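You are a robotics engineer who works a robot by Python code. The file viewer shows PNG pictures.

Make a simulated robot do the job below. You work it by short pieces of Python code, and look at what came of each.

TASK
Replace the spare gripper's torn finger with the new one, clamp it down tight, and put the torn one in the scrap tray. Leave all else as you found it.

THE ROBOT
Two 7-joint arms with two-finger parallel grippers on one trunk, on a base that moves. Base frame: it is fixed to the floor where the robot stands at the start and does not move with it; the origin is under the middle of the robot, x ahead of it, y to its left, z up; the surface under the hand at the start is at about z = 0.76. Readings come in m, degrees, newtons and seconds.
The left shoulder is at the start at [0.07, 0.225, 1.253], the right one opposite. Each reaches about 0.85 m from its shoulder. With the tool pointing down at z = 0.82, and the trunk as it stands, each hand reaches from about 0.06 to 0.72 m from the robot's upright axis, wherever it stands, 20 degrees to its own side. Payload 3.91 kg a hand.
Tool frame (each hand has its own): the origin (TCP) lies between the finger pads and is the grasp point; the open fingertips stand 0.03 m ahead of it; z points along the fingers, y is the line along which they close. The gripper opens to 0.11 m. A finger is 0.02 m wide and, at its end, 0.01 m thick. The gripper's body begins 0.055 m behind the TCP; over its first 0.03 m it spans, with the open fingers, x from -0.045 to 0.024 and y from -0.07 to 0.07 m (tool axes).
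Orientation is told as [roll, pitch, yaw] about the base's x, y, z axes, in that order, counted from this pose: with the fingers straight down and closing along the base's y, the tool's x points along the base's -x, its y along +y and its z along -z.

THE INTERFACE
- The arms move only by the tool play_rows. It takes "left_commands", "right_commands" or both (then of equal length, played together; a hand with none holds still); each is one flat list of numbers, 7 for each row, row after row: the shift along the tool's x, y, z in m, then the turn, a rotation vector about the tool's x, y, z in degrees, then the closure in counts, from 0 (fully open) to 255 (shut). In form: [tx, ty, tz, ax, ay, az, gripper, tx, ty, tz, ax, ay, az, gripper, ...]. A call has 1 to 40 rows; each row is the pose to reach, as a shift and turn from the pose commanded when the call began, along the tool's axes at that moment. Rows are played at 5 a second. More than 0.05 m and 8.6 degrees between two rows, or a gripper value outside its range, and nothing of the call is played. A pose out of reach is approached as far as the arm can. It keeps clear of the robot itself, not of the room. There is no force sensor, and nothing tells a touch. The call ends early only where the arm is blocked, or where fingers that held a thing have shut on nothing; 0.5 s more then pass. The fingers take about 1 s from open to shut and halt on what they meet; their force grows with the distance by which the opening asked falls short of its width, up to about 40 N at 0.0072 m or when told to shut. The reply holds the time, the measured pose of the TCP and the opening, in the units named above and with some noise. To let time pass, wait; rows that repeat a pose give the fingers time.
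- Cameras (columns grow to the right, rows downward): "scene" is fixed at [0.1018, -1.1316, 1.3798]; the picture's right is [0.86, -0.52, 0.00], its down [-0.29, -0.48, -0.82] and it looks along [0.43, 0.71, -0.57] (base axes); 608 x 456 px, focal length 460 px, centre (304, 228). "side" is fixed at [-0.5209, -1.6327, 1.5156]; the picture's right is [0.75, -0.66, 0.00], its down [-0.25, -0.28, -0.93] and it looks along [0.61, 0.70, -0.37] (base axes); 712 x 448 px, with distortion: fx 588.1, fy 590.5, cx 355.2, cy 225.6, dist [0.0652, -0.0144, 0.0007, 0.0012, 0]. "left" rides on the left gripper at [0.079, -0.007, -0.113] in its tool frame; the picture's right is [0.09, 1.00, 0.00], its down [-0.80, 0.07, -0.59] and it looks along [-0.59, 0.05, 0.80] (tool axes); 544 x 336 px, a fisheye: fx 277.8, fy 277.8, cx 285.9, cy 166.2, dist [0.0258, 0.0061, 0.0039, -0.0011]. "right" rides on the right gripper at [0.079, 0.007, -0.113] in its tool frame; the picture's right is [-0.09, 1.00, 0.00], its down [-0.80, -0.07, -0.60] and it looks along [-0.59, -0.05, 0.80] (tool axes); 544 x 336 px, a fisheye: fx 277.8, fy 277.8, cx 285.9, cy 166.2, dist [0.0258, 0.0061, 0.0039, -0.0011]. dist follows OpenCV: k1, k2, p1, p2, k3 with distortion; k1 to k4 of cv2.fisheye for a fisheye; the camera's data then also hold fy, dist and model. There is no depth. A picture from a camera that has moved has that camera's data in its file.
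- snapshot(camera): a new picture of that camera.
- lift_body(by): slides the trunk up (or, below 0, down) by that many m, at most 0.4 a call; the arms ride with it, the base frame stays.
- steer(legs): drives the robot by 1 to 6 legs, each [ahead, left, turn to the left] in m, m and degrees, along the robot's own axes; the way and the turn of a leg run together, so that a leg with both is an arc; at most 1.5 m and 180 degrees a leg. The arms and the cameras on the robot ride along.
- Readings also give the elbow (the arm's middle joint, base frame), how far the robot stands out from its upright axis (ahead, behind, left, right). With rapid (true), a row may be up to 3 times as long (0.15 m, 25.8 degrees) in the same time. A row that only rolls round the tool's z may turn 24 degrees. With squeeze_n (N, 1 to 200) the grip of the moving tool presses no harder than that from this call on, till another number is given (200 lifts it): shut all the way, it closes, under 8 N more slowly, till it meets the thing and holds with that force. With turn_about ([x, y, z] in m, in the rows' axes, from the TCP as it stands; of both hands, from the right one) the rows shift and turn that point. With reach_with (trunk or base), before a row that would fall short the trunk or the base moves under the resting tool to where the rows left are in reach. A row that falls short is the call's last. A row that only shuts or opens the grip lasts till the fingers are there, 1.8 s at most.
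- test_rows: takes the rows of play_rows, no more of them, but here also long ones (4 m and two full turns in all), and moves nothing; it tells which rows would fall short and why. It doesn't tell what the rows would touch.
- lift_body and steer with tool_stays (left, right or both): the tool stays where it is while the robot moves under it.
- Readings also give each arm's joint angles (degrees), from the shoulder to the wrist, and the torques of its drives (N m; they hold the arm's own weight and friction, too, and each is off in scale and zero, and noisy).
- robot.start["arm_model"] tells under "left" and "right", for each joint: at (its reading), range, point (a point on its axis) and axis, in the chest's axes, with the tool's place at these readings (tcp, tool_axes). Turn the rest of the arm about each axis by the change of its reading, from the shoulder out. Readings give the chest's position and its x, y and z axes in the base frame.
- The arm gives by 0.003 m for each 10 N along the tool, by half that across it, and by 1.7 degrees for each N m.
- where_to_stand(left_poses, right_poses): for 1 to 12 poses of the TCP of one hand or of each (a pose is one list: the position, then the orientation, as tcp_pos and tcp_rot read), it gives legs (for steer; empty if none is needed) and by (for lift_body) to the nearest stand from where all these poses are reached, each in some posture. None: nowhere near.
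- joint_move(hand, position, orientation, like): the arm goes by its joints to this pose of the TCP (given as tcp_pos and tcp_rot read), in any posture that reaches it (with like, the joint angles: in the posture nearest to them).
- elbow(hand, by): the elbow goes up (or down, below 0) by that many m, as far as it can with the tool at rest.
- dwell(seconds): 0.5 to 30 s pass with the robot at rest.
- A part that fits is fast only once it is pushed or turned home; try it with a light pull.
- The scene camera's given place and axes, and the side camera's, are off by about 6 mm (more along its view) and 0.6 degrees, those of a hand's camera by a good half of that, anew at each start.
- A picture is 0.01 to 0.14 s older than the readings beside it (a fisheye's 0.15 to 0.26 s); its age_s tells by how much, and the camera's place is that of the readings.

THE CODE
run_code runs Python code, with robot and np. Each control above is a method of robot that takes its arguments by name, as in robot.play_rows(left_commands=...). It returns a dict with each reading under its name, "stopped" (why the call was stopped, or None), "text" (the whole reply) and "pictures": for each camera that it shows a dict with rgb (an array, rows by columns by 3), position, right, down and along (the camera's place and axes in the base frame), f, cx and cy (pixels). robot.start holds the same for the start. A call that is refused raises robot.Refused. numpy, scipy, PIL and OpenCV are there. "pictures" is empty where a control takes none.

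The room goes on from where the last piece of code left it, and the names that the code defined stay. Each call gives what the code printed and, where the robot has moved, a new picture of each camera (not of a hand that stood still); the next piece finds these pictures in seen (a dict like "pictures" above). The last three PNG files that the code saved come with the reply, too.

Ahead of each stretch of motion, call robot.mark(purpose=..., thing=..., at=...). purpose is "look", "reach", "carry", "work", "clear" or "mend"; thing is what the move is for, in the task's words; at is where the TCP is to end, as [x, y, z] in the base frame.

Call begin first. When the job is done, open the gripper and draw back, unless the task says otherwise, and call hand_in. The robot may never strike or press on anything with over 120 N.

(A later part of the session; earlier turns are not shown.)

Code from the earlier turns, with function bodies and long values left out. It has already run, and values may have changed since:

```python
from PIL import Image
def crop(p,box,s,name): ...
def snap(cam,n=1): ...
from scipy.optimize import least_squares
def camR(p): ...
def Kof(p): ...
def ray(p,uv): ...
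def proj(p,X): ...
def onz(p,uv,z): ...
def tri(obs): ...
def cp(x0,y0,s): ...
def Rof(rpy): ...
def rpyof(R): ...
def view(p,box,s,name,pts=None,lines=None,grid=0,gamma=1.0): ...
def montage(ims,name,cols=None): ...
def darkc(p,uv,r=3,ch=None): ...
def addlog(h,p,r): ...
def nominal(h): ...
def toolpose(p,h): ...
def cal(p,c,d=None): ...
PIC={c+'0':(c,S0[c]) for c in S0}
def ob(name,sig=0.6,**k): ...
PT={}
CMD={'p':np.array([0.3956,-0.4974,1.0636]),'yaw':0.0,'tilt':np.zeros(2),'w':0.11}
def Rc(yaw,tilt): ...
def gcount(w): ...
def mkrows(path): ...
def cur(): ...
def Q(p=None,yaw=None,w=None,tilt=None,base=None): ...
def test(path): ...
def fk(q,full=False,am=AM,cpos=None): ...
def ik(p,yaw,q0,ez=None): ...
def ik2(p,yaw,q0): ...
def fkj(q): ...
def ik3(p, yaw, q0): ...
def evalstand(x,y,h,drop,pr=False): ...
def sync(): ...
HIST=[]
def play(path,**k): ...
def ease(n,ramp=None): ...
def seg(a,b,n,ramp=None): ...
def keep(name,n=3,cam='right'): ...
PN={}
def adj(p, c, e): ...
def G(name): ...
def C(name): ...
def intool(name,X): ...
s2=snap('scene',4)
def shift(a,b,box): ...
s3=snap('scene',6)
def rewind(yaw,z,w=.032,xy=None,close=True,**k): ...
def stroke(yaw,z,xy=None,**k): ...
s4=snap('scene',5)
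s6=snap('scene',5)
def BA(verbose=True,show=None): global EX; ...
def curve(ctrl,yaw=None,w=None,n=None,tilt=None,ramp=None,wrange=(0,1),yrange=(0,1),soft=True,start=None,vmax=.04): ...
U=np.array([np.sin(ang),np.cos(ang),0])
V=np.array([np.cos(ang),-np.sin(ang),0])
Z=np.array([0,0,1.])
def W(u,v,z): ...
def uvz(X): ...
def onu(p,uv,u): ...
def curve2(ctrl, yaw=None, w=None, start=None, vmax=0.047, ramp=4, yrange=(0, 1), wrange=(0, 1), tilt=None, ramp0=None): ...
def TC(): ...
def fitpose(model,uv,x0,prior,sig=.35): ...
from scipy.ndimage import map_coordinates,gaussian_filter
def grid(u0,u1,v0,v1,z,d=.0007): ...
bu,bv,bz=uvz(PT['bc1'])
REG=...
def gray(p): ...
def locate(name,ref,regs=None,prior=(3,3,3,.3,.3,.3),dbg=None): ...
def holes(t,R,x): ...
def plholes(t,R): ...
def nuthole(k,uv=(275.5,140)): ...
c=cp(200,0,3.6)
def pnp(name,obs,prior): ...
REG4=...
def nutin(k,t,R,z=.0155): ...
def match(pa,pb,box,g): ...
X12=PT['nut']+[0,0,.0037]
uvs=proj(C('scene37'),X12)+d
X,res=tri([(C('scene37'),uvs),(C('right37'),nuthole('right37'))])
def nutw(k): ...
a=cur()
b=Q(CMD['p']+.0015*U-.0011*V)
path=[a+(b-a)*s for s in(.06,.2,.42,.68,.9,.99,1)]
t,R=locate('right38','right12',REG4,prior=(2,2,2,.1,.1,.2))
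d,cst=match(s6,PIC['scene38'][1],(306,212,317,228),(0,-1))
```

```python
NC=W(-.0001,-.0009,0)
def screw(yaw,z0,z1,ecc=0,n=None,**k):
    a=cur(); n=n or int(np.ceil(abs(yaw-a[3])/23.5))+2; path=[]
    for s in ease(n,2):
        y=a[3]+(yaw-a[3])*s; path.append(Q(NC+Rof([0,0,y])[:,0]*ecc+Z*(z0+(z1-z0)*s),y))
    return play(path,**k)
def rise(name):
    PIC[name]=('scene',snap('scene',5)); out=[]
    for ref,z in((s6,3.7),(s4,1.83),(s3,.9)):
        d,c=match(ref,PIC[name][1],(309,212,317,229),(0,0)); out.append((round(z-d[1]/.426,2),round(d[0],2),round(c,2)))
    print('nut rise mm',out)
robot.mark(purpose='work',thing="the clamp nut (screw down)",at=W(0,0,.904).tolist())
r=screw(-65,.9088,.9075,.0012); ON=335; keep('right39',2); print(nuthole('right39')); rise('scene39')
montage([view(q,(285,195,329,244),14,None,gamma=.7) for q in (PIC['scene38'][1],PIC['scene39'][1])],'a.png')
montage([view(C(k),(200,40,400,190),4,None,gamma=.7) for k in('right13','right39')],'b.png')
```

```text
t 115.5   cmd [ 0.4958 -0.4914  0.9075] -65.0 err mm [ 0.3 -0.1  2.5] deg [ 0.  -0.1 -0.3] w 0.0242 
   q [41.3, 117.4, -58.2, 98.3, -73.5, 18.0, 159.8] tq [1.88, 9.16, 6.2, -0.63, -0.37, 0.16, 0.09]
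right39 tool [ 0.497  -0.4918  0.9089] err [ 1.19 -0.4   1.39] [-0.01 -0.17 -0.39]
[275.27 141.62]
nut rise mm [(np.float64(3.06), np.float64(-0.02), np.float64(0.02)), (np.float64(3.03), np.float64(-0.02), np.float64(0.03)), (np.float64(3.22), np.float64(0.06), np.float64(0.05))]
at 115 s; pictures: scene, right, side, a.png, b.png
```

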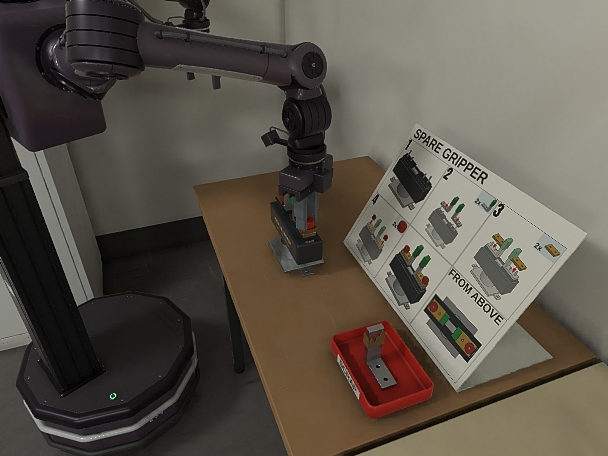

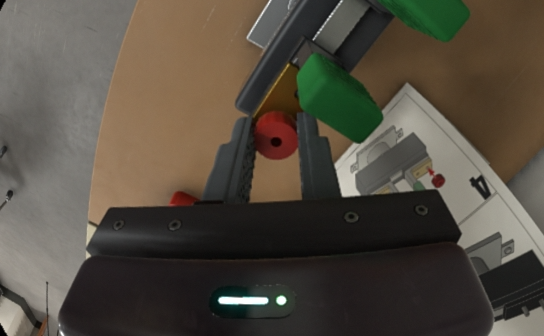

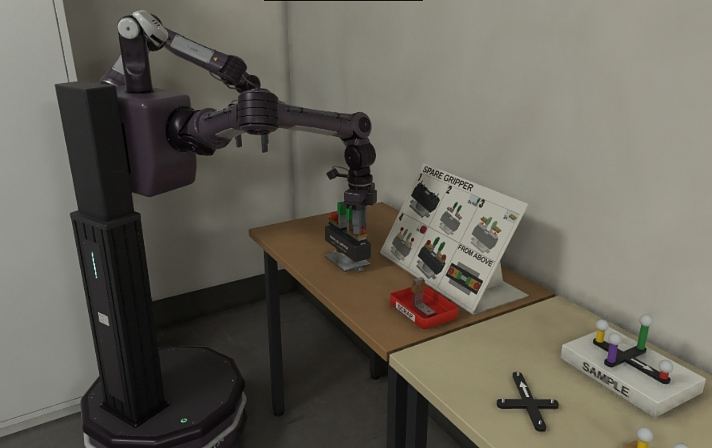

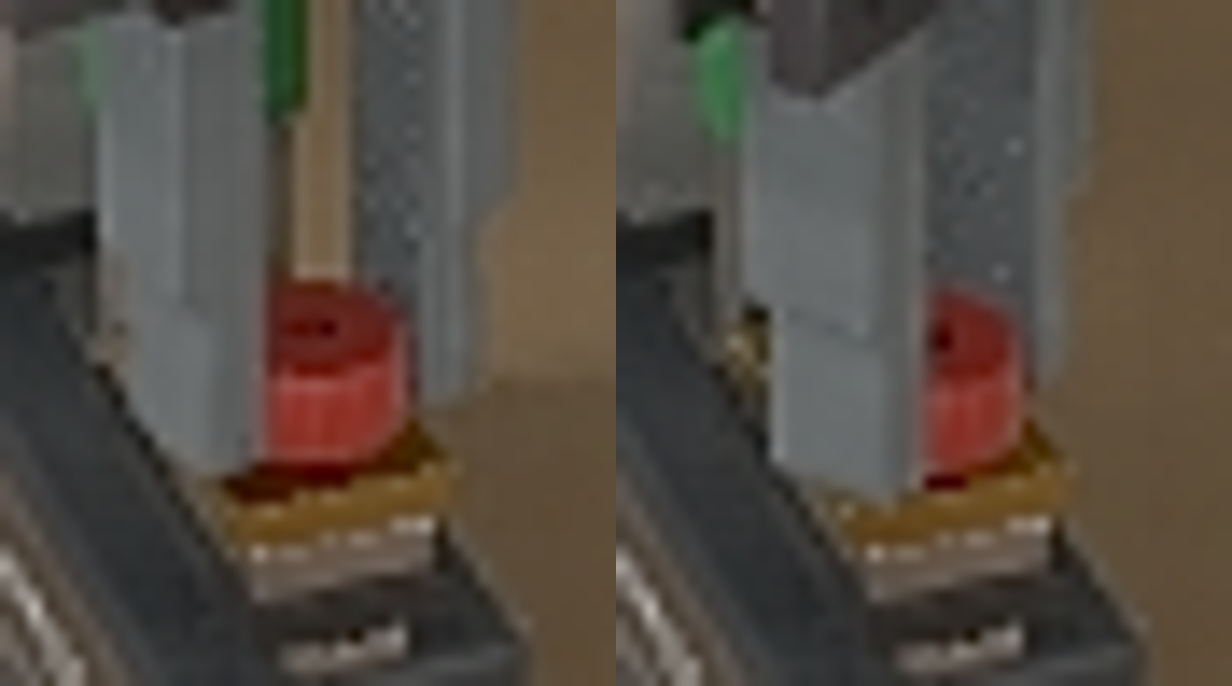

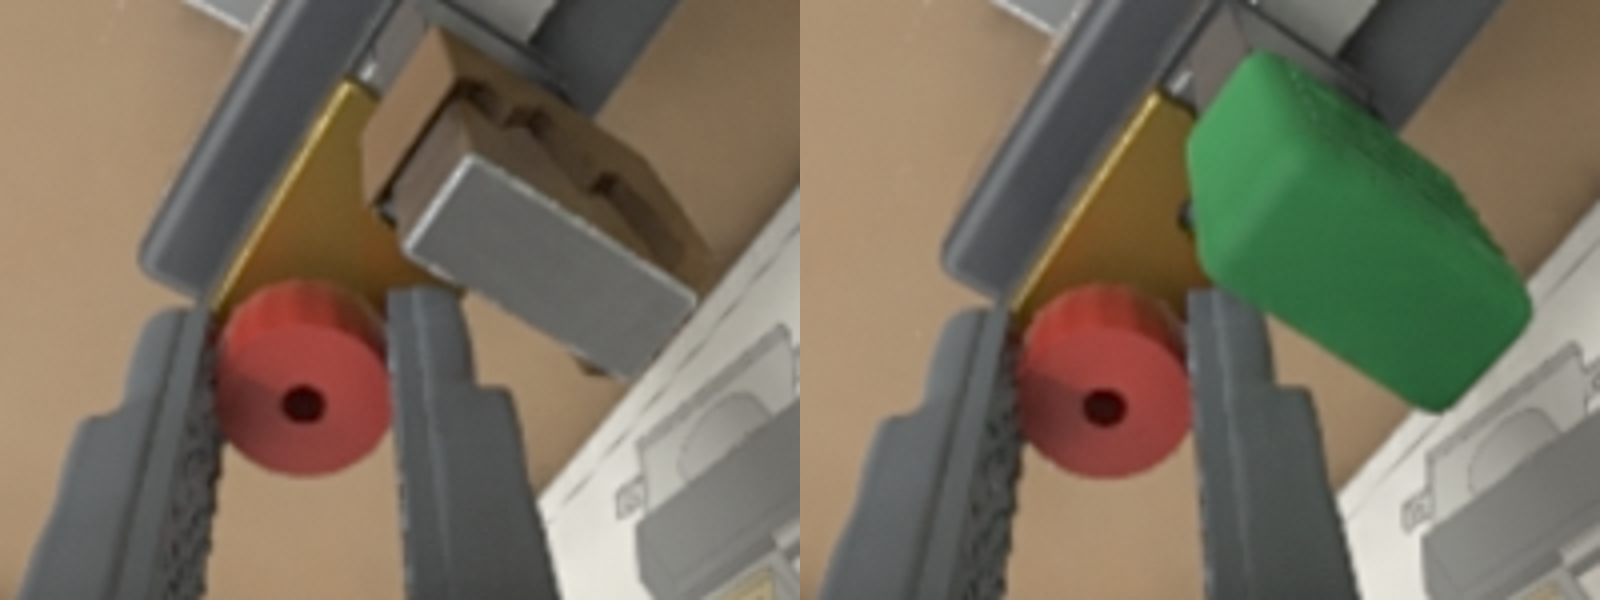

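```python
r=rewind(275,.9082,xy=NC[:2]); keep('right40',2); print(nuthole('right40')); rise('scene40')
if not r['stopped'] and .023<r['right_gripper_width']<.026:
    r=screw(-65,.9078,.9067); ON+=340; rise('scene41')
    if not r['stopped']:
        r=rewind(275,.9073,xy=NC[:2]); keep('right42',2); print(nuthole('right42'))
        if not r['stopped'] and .023<r['right_gripper_width']<.026:
            r=screw(-65,.9069,.9058); ON+=340; rise('scene43'); keep('right43',2)
montage([view(PIC[k][1],(285,195,329,244),11,None,gamma=.7) for k in('scene39','scene41','scene43')],'a.png')
```

```text
t 120.6   cmd [ 0.4963 -0.4924  0.9082] 275.0 err mm [-0.4  0.3  0.7] deg [-0.3 -0.1  0.1] w 0.0246 
   q [-4.6, 140.6, -55.4, 105.1, -21.2, 36.2, -156.1] tq [6.44, 12.84, 2.23, -3.55, -0.14, 0.2, 0.05]
right40 tool [ 0.4982 -0.492   0.9073] err [ 1.92  0.47 -0.92] [-0.13 -0.08  0.25]
[275.28 141.6 ]
nut rise mm [(np.float64(2.8), np.float64(0.05), np.float64(0.02)), (np.float64(2.69), np.float64(0.07), np.float64(0.04)), (np.float64(2.84), np.float64(0.17), np.float64(0.03))]
t 124.4   cmd [ 0.4963 -0.4924  0.9067] -65.0 err mm [-0.2  0.4  0.6] deg [0.  0.1 0. ] w 0.0246 
   q [39.5, 117.8, -57.6, 98.2, -72.2, 18.8, 159.8] tq [4.13, 11.57, 7.66, -2.59, -0.09, -0.37, 0.11]
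nut rise mm [(np.float64(2.29), np.float64(0.14), np.float64(0.06)), (np.float64(1.99), np.float64(0.18), np.float64(0.02)), (np.float64(2.04), np.float64(0.32), np.float64(0.06))]
t 129.5   cmd [ 0.4963 -0.4924  0.9073] 275.0 err mm [-0.1  0.1  0.2] deg [0.1 0.  0.1] w 0.0245 
   q [-5.3, 140.7, -55.5, 104.8, -20.5, 36.7, -155.8] tq [5.64, 12.57, 2.99, -4.21, -0.02, 0.21, 0.12]
right42 tool [ 0.4966 -0.4921  0.9066] err [ 0.31  0.38 -0.68] [0.13 0.07 0.1 ]
[275.14 140.53]
t 133.3   cmd [ 0.4963 -0.4924  0.9058] -65.0 err mm [-0.3 -0.4  0.8] deg [-0.   0.1 -0.5] w 0.0245 
   q [42.1, 116.7, -58.6, 97.7, -74.1, 17.4, 159.4] tq [3.72, 10.74, 8.12, -2.28, 0.24, -0.1, 0.03]
nut rise mm [(np.float64(1.55), np.float64(0.05), np.float64(0.13)), (np.float64(1.19), np.float64(0.11), np.float64(0.06)), (np.float64(1.23), np.float64(0.26), np.float64(0.11))]
right43 tool [ 0.4974 -0.4923  0.9062] err [1.13 0.09 0.45] [-0.05  0.04 -0.41]
at 133 s; pictures: scene, right, side, a.png
```

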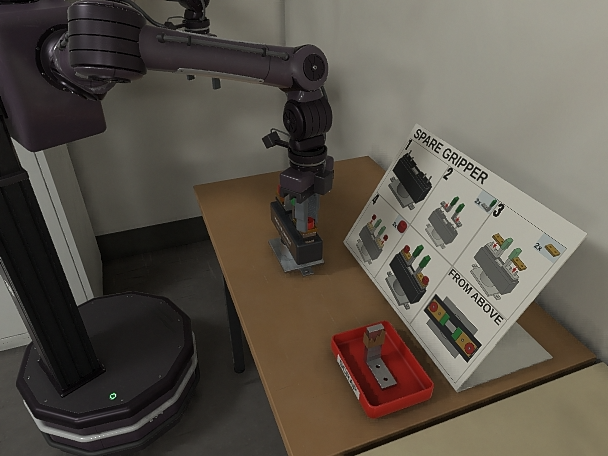

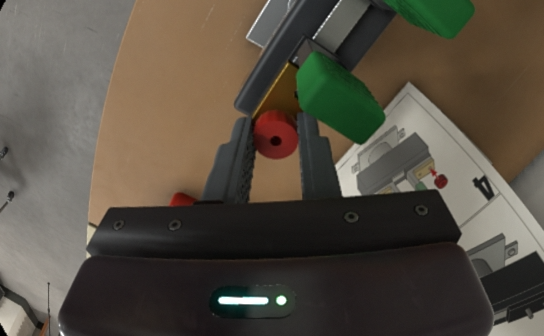

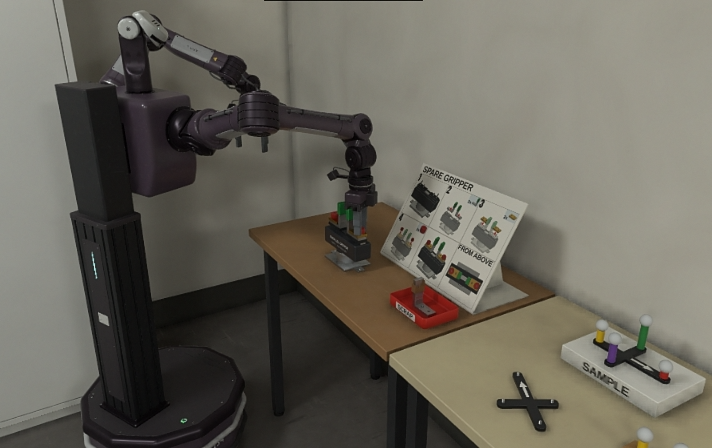

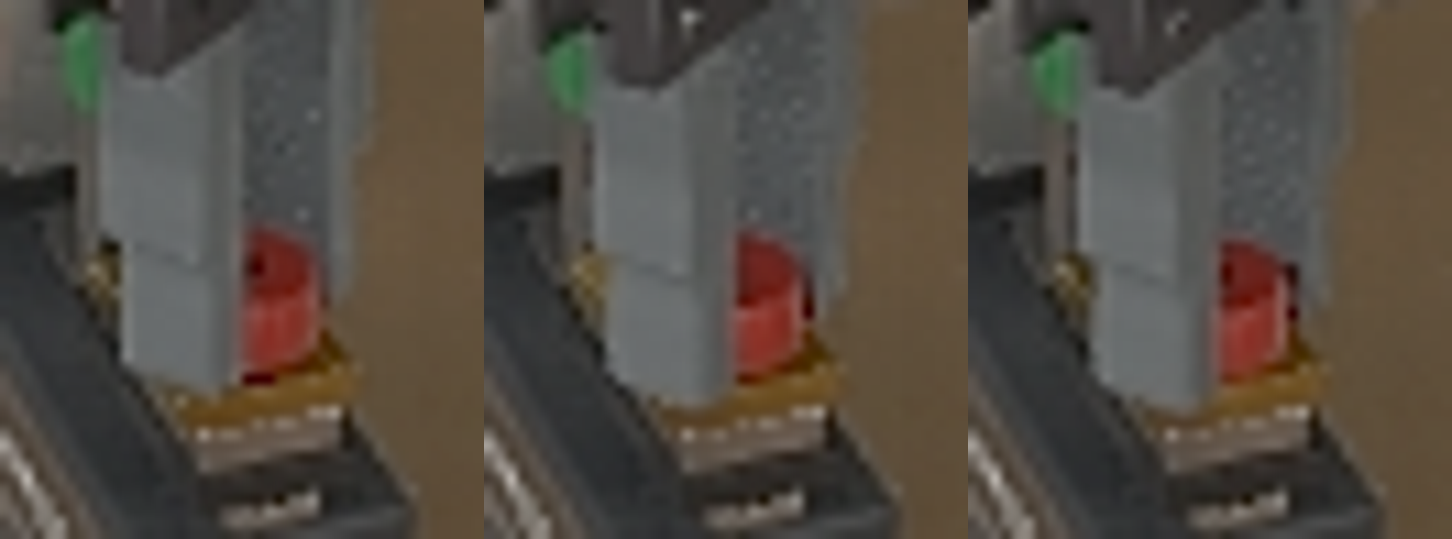

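```python
r=rewind(280,.9066,xy=NC[:2]); keep('right44',2); print(nuthole('right44')); rise('scene44')
if not r['stopped'] and .023<r['right_gripper_width']<.026:
    r=screw(-35,.9063,.9054); ON+=315; rise('scene45'); keep('right45',2)
    if abs(r['right_joint torques'][6])<.25 and not r['stopped']:
        r=screw(-70,.9054,.9053,n=4); ON+=35; rise('scene46'); keep('right46',2)
print(ON)
```

```text
t 138.4   cmd [ 0.4963 -0.4924  0.9066] 280.0 err mm [-0.9  0.5  2.2] deg [-0.2 -0.3  0. ] w 0.0243 
   q [-6.5, 141.7, -56.0, 105.5, -17.9, 36.2, -159.3] tq [5.87, 12.75, 2.32, -4.31, -0.13, 0.05, 0.09]
right44 tool [ 0.496  -0.491   0.9071] err [-0.26  1.41  0.49] [-0.27 -0.19  0.03]
[275.47 140.93]
nut rise mm [(np.float64(1.47), np.float64(-0.07), np.float64(0.06)), (np.float64(1.13), np.float64(0.0), np.float64(0.02)), (np.float64(1.19), np.float64(0.12), np.float64(0.07))]
t 142.0   cmd [ 0.4963 -0.4924  0.9054] -35.0 err mm [-1.   0.3  1.8] deg [ 0.1  0.2 -0.3] w 0.0246 
   q [38.1, 117.9, -57.0, 98.2, -71.6, 19.2, 130.2] tq [3.53, 10.89, 7.02, -2.48, 0.67, -0.07, 0.06]
nut rise mm [(np.float64(-2.01), np.float64(2.45), np.float64(4.25)), (np.float64(-2.43), np.float64(2.45), np.float64(4.0)), (np.float64(-2.41), np.float64(2.39), np.float64(3.62))]
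right45 tool [ 0.4963 -0.4911  0.9047] err [-0.04  1.31 -0.75] [ 0.09  0.16 -0.14]
t 143.0   cmd [ 0.4963 -0.4924  0.9053] -70.0 err mm [-0.6  0.5  1.9] deg [ 0.2  0.1 -0.3] w 0.0246 
   q [42.8, 116.5, -58.9, 97.5, -74.6, 17.4, 163.9] tq [3.55, 10.07, 7.84, -1.87, 0.57, -0.27, 0.1]
nut rise mm [(np.float64(0.75), np.float64(-0.04), np.float64(0.11)), (np.float64(0.48), np.float64(0.01), np.float64(0.03)), (np.float64(0.37), np.float64(0.18), np.float64(0.09))]
right46 tool [ 0.4971 -0.4898  0.9053] err [0.8  2.64 0.01] [ 0.19  0.09 -0.13]
1365
at 143 s; pictures: scene, right, side
```

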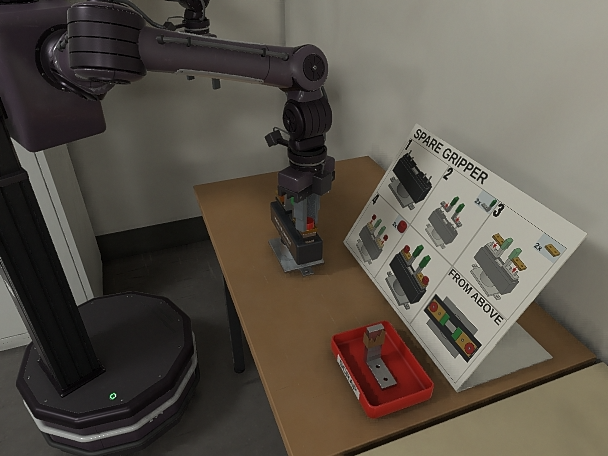

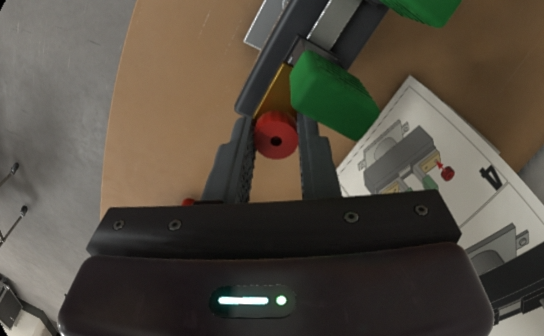

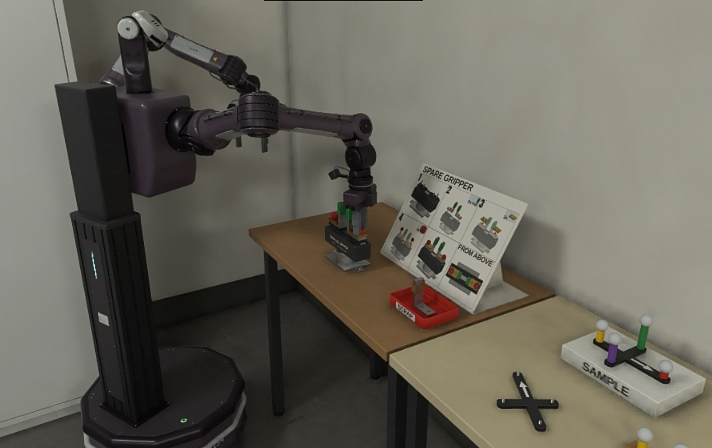

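```python
r=rewind(200,.9056,xy=NC[:2]); keep('right47',2); print(nuthole('right47'))
robot.mark(purpose='work',thing="the clamp nut (tighten)",at=W(0,0,.905).tolist())
if not r['stopped'] and .023<r['right_gripper_width']<.026:
    for d,n in((90,7),(45,4),(45,4),(45,4)):
        r=screw(CMD['yaw']-d,.9052,.9052,n=n); ON+=d
        if abs(r['right_joint torques'][6]-.05)>.2 or r['stopped']: break
print(ON); rise('scene48'); keep('right48',3)
montage([view(q,(285,195,329,244),14,None,gamma=.7) for q in (PIC['scene1'][1],PIC['scene48'][1])],'a.png')
view(C('right48'),(210,70,350,200),8,'b.png',gamma=.7)
```

```text
t 147.4   cmd [ 0.4963 -0.4924  0.9056] 200.0 err mm [-0.3  1.2  1.9] deg [-0.  -0.2 -0. ] w 0.0245 
   q [-0.4, 137.5, -54.4, 104.5, -27.9, 34.8, -84.5] tq [5.63, 13.09, 3.27, -3.39, 0.06, 0.27, 0.06]
right47 tool [ 0.4969 -0.4927  0.905 ] err [ 0.61 -0.25 -0.6 ] [ 0.01 -0.22 -0.02]
[275.46 140.86]
t 149.3   cmd [ 0.4963 -0.4924  0.9052] 110.0 err mm [-0.5  1.2  2.3] deg [0.  0.  0.3] w 0.0243 
   q [14.9, 128.4, -52.8, 102.1, -49.4, 29.4, -5.4] tq [4.67, 14.01, 4.92, -4.28, 0.0, -0.23, 0.2]
t 150.4   cmd [ 0.4963 -0.4924  0.9052] 65.0 err mm [-0.3  1.1  2.3] deg [-0.1  0.2  0.5] w 0.0248 
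   q [22.7, 124.2, -53.2, 100.8, -58.5, 25.7, 35.2] tq [3.93, 13.4, 6.9, -3.46, -0.19, -0.01, 0.37]
1500
nut rise mm [(np.float64(0.63), np.float64(-0.4), np.float64(0.18)), (np.float64(0.39), np.float64(-0.38), np.float64(0.13)), (np.float64(0.27), np.float64(-0.21), np.float64(0.06))]
right48 tool [ 0.4984 -0.4896  0.9048] err [ 2.06  2.79 -0.35] [-0.28  0.18  0.52]
at 150 s; pictures: scene, right, side, a.png, b.png
```

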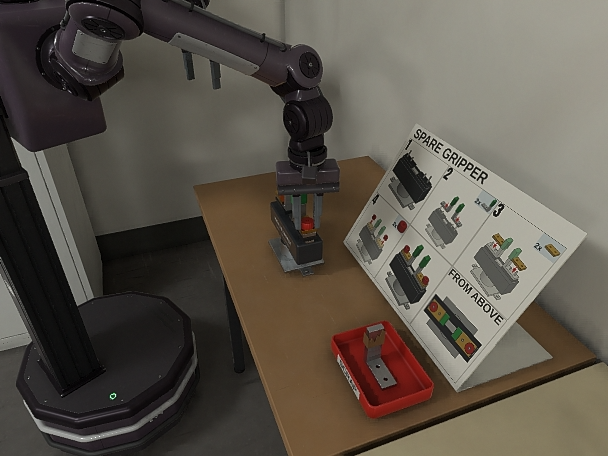

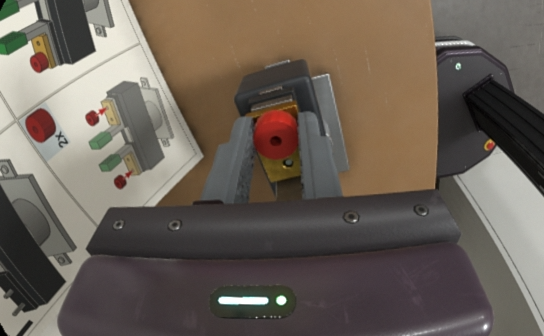

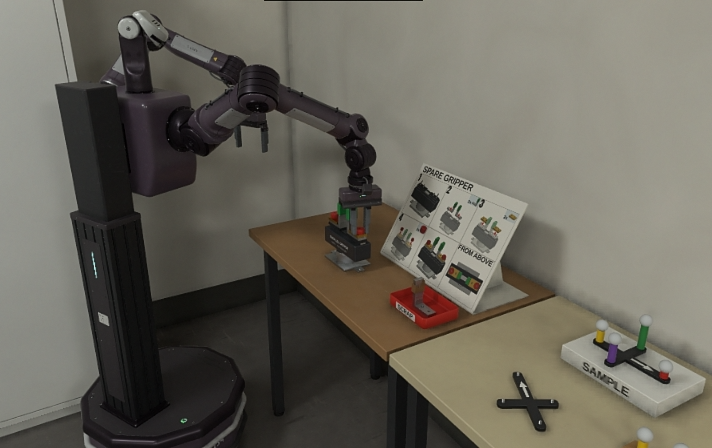

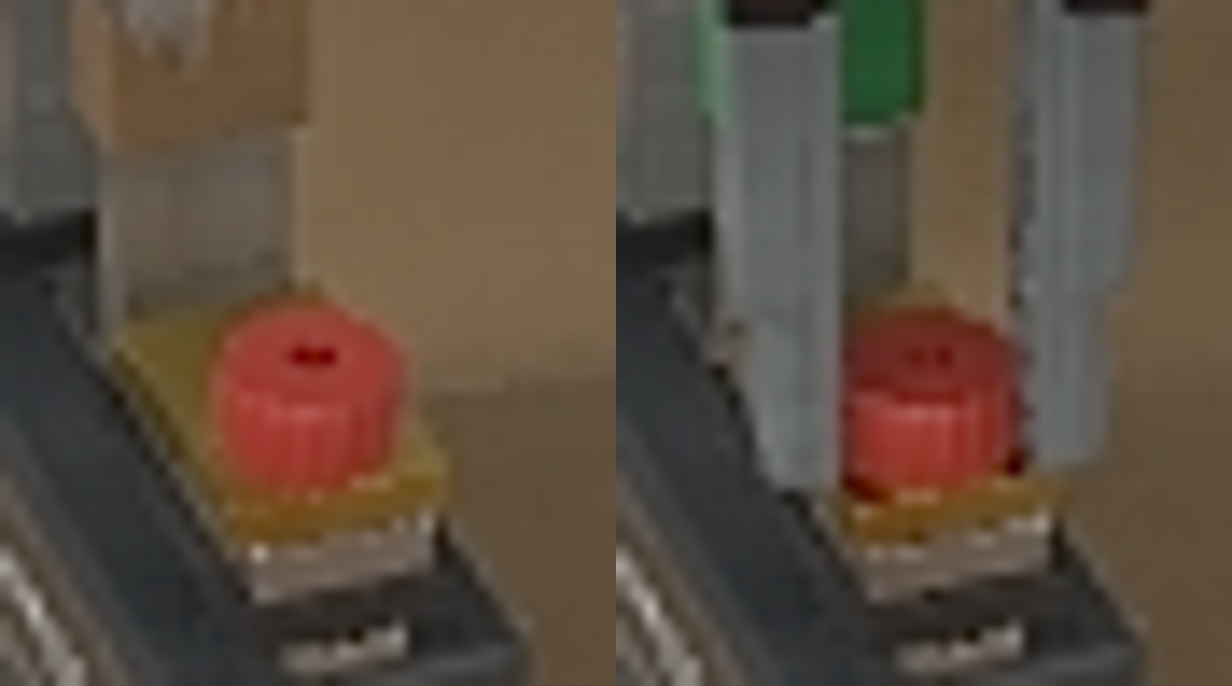

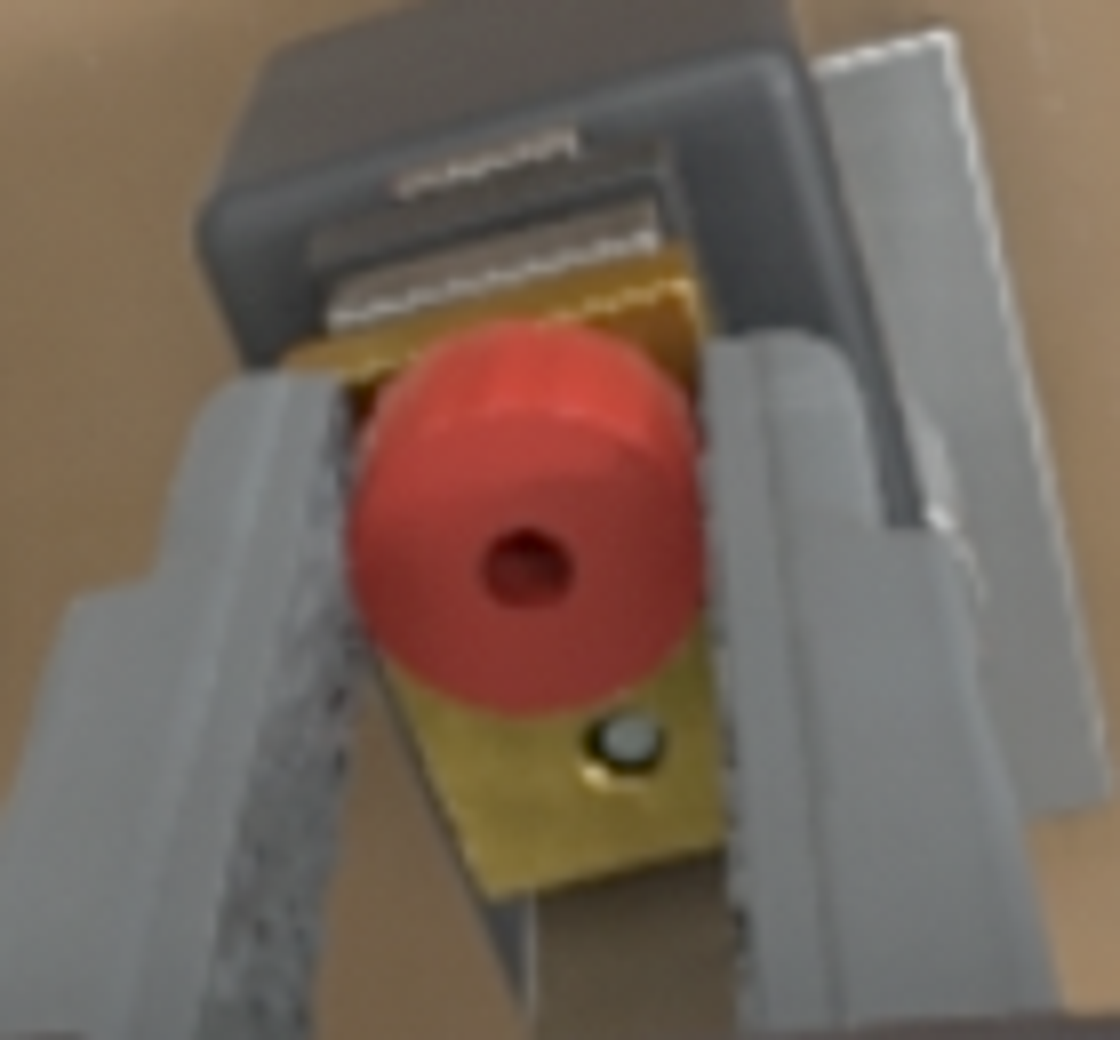

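```python
SS=[PIC['scene48'][1]]
for i in range(2):
    r=screw(CMD['yaw']-17,.9052,.9052,n=4); ON+=17; SS.append(snap('scene',5)); keep('rt%d'%i,3)
    if r['stopped'] or r['right_joint torques'][6]>1.0: break
montage([view(q,(296,212,320,234),20,None,gamma=.8) for q in SS],'a.png')
montage([view(C(k),(250,105,302,165),10,None,gamma=.9) for k in ['right48']+['rt%d'%j for j in range(i+1)]],'b.png')
```

```text
t 151.6   cmd [ 0.4963 -0.4924  0.9052] 48.0 err mm [-0.5  1.   2.3] deg [-0.   0.1  0.3] w 0.0246 
   q [25.9, 122.8, -54.0, 100.2, -61.2, 24.5, 51.0] tq [3.73, 12.29, 7.62, -2.75, 0.04, 0.23, 0.29]
rt0 tool [ 0.498  -0.4907  0.9041] err [ 1.7   1.77 -1.09] [0.02 0.11 0.27]
t 152.6   cmd [ 0.4963 -0.4924  0.9052] 31.0 err mm [0.1 1.5 2.3] deg [-0.1 -0.2  0.9] w 0.0244 
   q [28.8, 121.7, -54.7, 100.0, -63.5, 23.1, 66.5] tq [3.2, 11.59, 6.35, -1.88, -0.64, 0.37, 0.6]
rt1 tool [ 0.498  -0.4916  0.905 ] err [ 1.66  0.86 -0.23] [-0.13 -0.03  1.03]
at 153 s; pictures: scene, right, side, a.png, b.png
```

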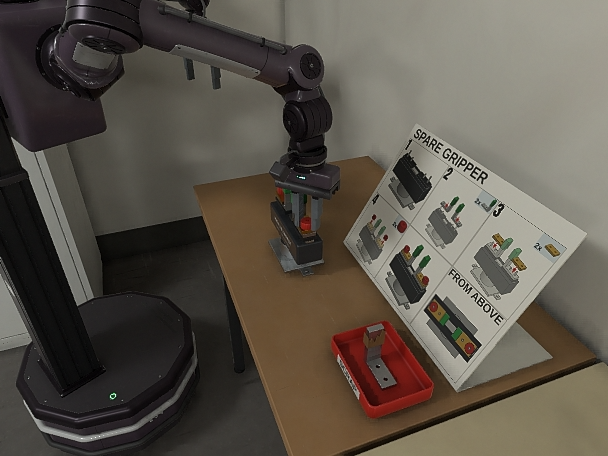

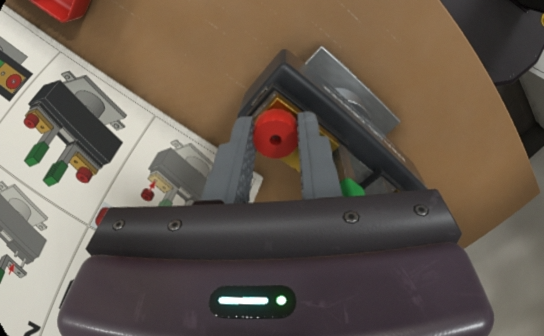

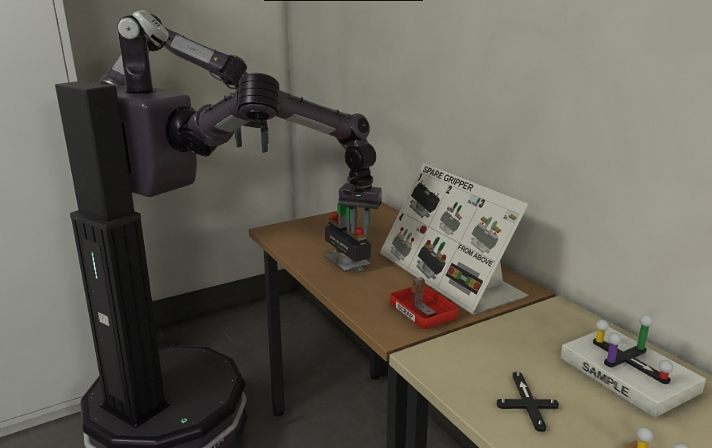

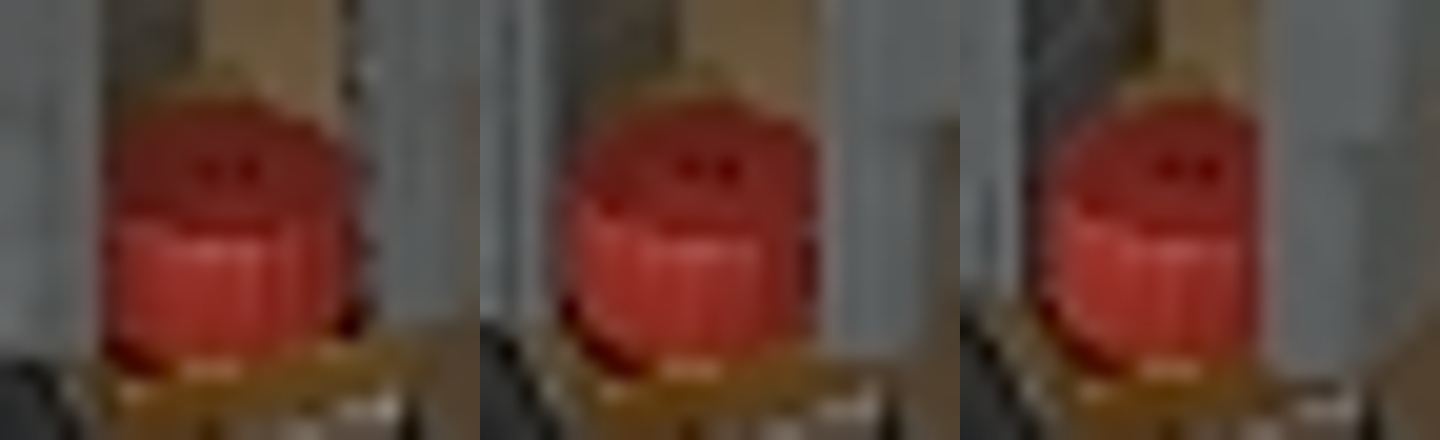

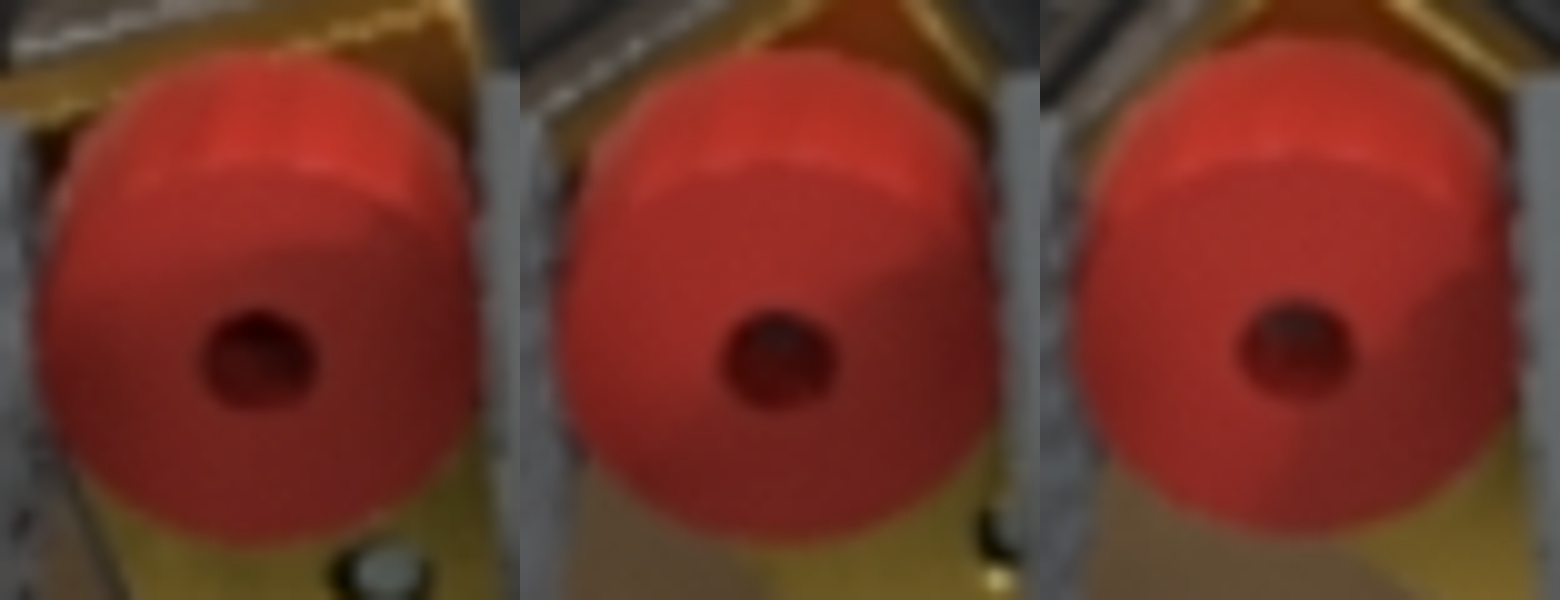

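```python
r=screw(CMD['yaw']-9,.9052,.9052,n=3); ON+=9; SS.append(snap('scene',5)); keep('rt2',3)
for q in SS+[s2,s3]: print(q['rgb'][225:229,303:312,0].astype(float).mean(0).round(0),q['rgb'][220,304:310,0])
montage([view(q,(296,212,320,234),16,None,gamma=.8) for q in SS],'a.png')
print([ (round(h[0][3]),h[1]['right_gripper_width'],h[1]['right_joint torques'][6]) for h in HIST[-14:]])
```

```text
t 153.5   cmd [ 0.4963 -0.4924  0.9052] 22.0 err mm [-0.2  1.1  2.2] deg [ 0.  -0.1  0.5] w 0.0241 
   q [30.3, 121.1, -55.1, 99.6, -64.9, 22.7, 75.1] tq [3.01, 11.42, 5.82, -2.05, -0.51, 0.35, 0.34]
rt2 tool [ 0.4982 -0.4917  0.9046] err [ 1.94  0.71 -0.61] [0.23 0.01 0.54]
[110. 122. 126. 125. 124. 128. 112. 113.  97.] [74 73 67 76 65 83]
[125. 129. 128. 132. 122. 118. 112.  96.  86.] [89 86 72 80 67 91]
[131. 132. 128. 132. 118. 117. 108.  80.  94.] [93 85 72 81 70 90]
[128. 126. 126. 117. 106. 100.  80.  88.  74.] [96 87 51 56 49 74]
[ 96. 116. 122. 124. 121. 115. 118. 102. 100.] [70 66 62 72 65 75]
[ 72.  89. 106. 115. 116. 111. 115. 104. 102.] [70 61 41 51 66 75]
[(-65, 0.0242, 0.09), (275, 0.0246, 0.05), (-65, 0.0246, 0.11), (275, 0.0245, 0.12), (-65, 0.0245, 0.03), (280, 0.0243, 0.09), (-35, 0.0246, 0.06), (-70, 0.0246, 0.1), (200, 0.0245, 0.06), (110, 0.0243, 0.2), (65, 0.0248, 0.37), (48, 0.0246, 0.29), (31, 0.0244, 0.6), (22, 0.0241, 0.34)]
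at 154 s; pictures: scene, right, side, a.png
```

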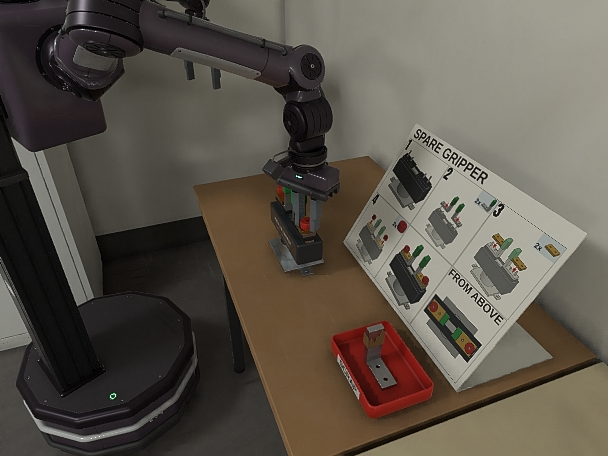

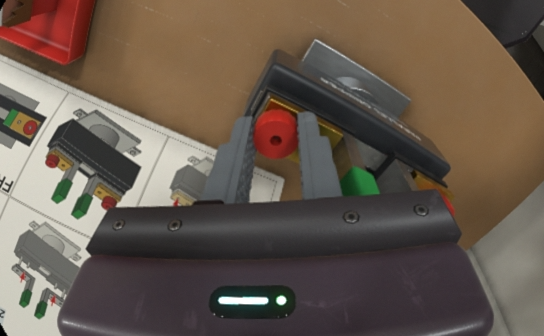

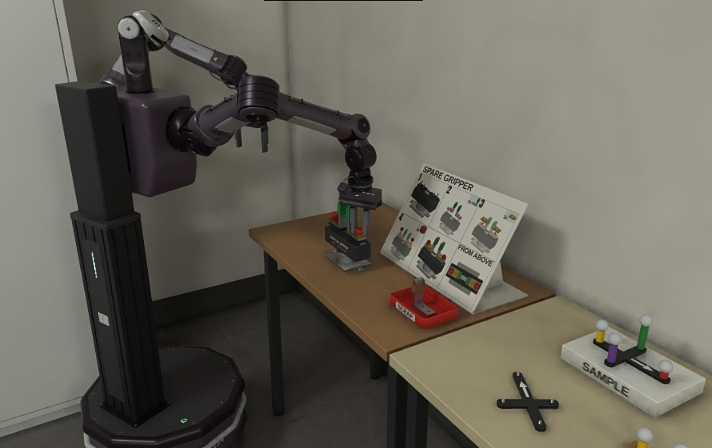

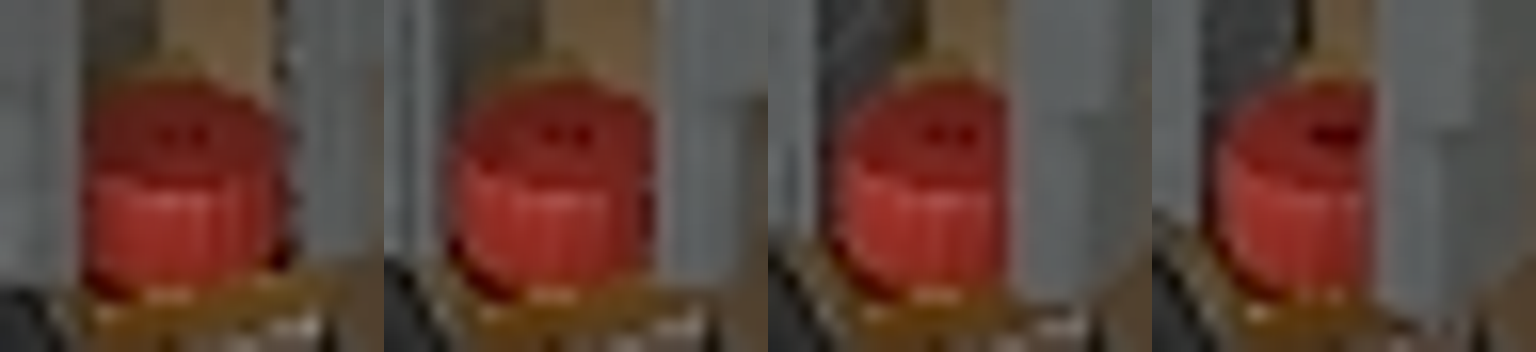

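```python
keep('rt2',8)
rows=[]
for k in('right42','right43','right44','right45','right46','right47','right48','rt0','rt1','rt2'):
    X=onz(TC(),nuthole(k)*[0,1]+[275.55,0],.0172); I=PIC[k][1]['rgb'].astype(float)
    th=np.radians(np.arange(-70,70,.5)); zs=np.linspace(.001,.013,14)
    Pw=np.array([[X+[.0122*np.cos(t),.0122*np.sin(t),z] for t in th] for z in zs]).reshape(-1,3)
    v=map_coordinates(I@[.3,.59,.11],proj(TC(),Pw).T[::-1],order=3).reshape(len(zs),-1)
    hp=v/gaussian_filter(v,(0,16))-1; rows.append(np.clip(128+hp*2500,0,255)); rows.append(np.zeros((1,len(th))))
    m=hp[3:-2,40:-40].mean(0); tt=th[40:-40]
    F={n:(m*np.hanning(len(m))*np.exp(-1j*n*tt)).sum() for n in range(10,40)}; nb_=max(F,key=lambda n:abs(F[n]))
    print(k,nb_,[(n,round(abs(F[n]),2),round(-np.degrees(np.angle(F[n]))/n,1)) for n in(12,16,18,20,24)])
Image.fromarray(np.vstack(rows).astype(np.uint8)).resize((1120,900),Image.BICUBIC).save('a.png')
```

```text
rt2 tool [ 0.4982 -0.4917  0.9046] err [ 1.94  0.71 -0.61] [0.23 0.01 0.54]
right42 14 [(12, np.float64(2.94), np.float64(0.1)), (16, np.float64(3.0), np.float64(-0.2)), (18, np.float64(2.06), np.float64(-0.2)), (20, np.float64(0.98), np.float64(0.4)), (24, np.float64(0.46), np.float64(3.7))]
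right43 15 [(12, np.float64(1.99), np.float64(-0.7)), (16, np.float64(2.56), np.float64(0.2)), (18, np.float64(1.5), np.float64(0.7)), (20, np.float64(0.48), np.float64(2.3)), (24, np.float64(0.11), np.float64(5.7))]
right44 15 [(12, np.float64(2.18), np.float64(11.5)), (16, np.float64(3.32), np.float64(8.4)), (18, np.float64(2.43), np.float64(7.5)), (20, np.float64(1.21), np.float64(7.3)), (24, np.float64(0.4), np.float64(-3.9))]
right45 15 [(12, np.float64(1.04), np.float64(11.5)), (16, np.float64(1.88), np.float64(8.7)), (18, np.float64(1.34), np.float64(7.8)), (20, np.float64(0.58), np.float64(7.2)), (24, np.float64(0.09), np.float64(-5.6))]
right46 15 [(12, np.float64(2.0), np.float64(10.8)), (16, np.float64(2.86), np.float64(8.3)), (18, np.float64(1.92), np.float64(7.7)), (20, np.float64(0.74), np.float64(7.2)), (24, np.float64(0.34), np.float64(1.3))]
right47 16 [(12, np.float64(0.55), np.float64(11.7)), (16, np.float64(1.34), np.float64(4.9)), (18, np.float64(1.16), np.float64(3.4)), (20, np.float64(0.77), np.float64(1.6)), (24, np.float64(0.6), np.float64(-1.4))]
right48 15 [(12, np.float64(0.88), np.float64(-1.1)), (16, np.float64(1.05), np.float64(-0.9)), (18, np.float64(0.83), np.float64(-0.7)), (20, np.float64(0.52), np.float64(-0.5)), (24, np.float64(0.11), np.float64(-1.1))]
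rt0 15 [(12, np.float64(0.59), np.float64(-6.4)), (16, np.float64(0.7), np.float64(-6.0)), (18, np.float64(0.52), np.float64(-5.5)), (20, np.float64(0.27), np.float64(-5.1)), (24, np.float64(0.02), np.float64(-6.9))]
rt1 16 [(12, np.float64(0.2), np.float64(4.3)), (16, np.float64(0.3), np.float64(0.3)), (18, np.float64(0.26), np.float64(-0.3)), (20, np.float64(0.17), np.float64(-0.1)), (24, np.float64(0.08), np.float64(0.8))]
rt2 16 [(12, np.float64(0.17), np.float64(12.3)), (16, np.float64(0.37), np.float64(-9.9)), (18, np.float64(0.31), np.float64(-8.1)), (20, np.float64(0.15), np.float64(-6.4)), (24, np.float64(0.08), np.float64(0.7))]
at 154 s; pictures: a.png
```

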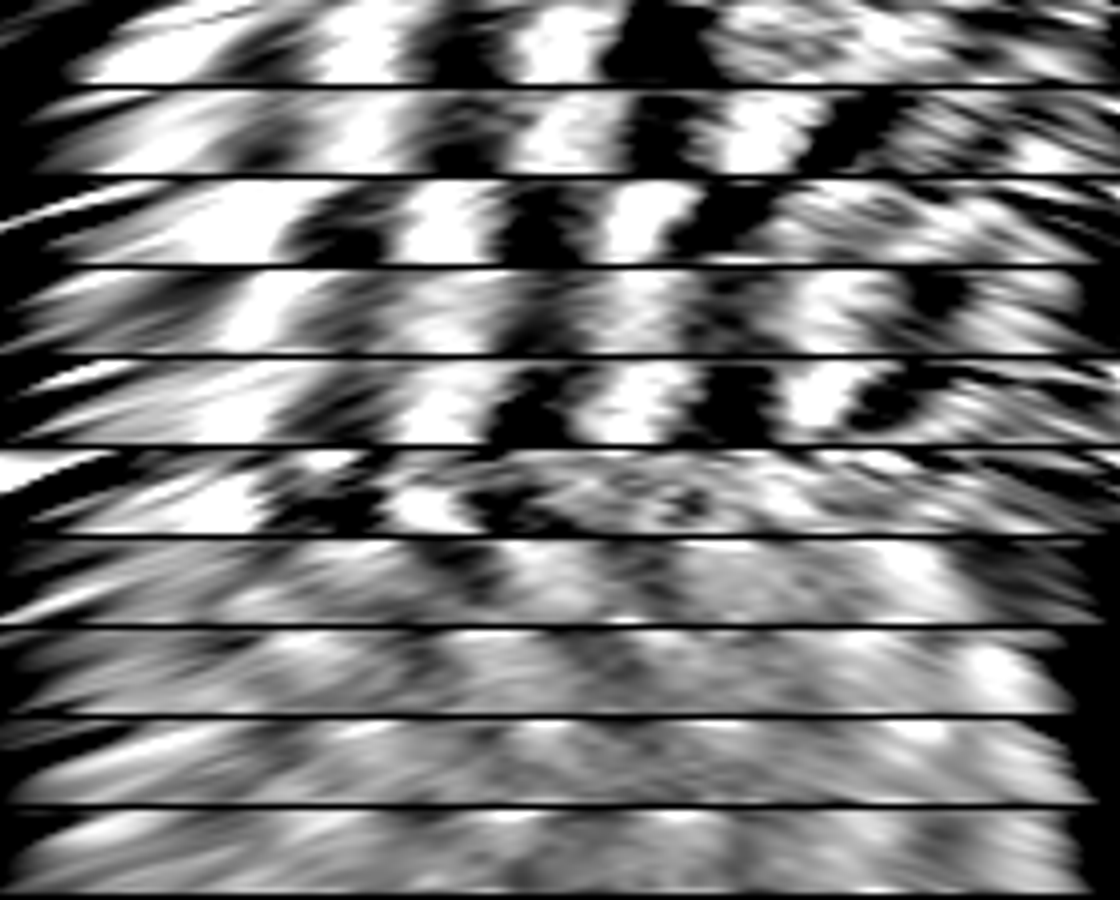

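```python
a=cur(); b=Q(yaw=a[3]-32.2)
r=play([a+(b-a)*s for s in(.08,.26,.48,.7,.88,.98,1)]); ON+=32; keep('rt3',8)
def strips(ks):
    rows=[]
    for k in ks:
        X=onz(TC(),nuthole(k)*[0,1]+[275.55,0],.0172); I=PIC[k][1]['rgb'].astype(float)
        th=np.radians(np.arange(-70,70,.5)); zs=np.linspace(-.002,.013,16)
        Pw=np.array([[X+[.0122*np.cos(t),.0122*np.sin(t),z] for t in th] for z in zs]).reshape(-1,3)
        v=map_coordinates(I@[.3,.59,.11],proj(TC(),Pw).T[::-1],order=3).reshape(len(zs),-1)
        hp=v/gaussian_filter(v,(0,16))-1; rows.append(np.clip(128+hp*2500,0,255)); rows.append(np.zeros((1,len(th))))
        out=[]
        for sl in(slice(2,5),slice(6,14)):
            m=hp[sl,40:-40].mean(0); F=(m*np.hanning(len(m))*np.exp(-16j*th[40:-40])).sum(); out.append((round(float(abs(F)),2),round(float(-np.degrees(np.angle(F))/16),1)))
        print(k,out,nuthole(k))
    Image.fromarray(np.vstack(rows).astype(np.uint8)).resize((1120,100*len(ks)),Image.BICUBIC).save('a.png')
strips(['right48','rt0','rt1','rt2','rt3'])
```

```text
t 155.2   cmd [ 0.4963 -0.4924  0.9052] -10.2 err mm [-0.5  1.1  2.2] deg [0.  0.  0.7] w 0.0246 
   q [35.1, 119.2, -56.4, 99.0, -68.9, 20.4, 105.6] tq [4.23, 12.07, 7.13, -1.56, -0.49, 0.21, 0.5]
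rt3 tool [ 0.4977 -0.492   0.9047] err [ 1.42  0.43 -0.47] [ 0.02 -0.03  0.7 ]
right48 [(1.75, -3.2), (1.04, -0.9)] [275.52 140.46]
rt0 [(1.57, -8.5), (0.7, -5.9)] [275.62 140.65]
rt1 [(1.66, -2.6), (0.3, 0.4)] [275.6  139.34]
rt2 [(1.55, -7.1), (0.37, -10.0)] [275.5  139.81]
rt3 [(1.31, 7.1), (1.18, 3.6)] [275.17 140.24]
at 155 s; pictures: scene, right, side, a.png
```

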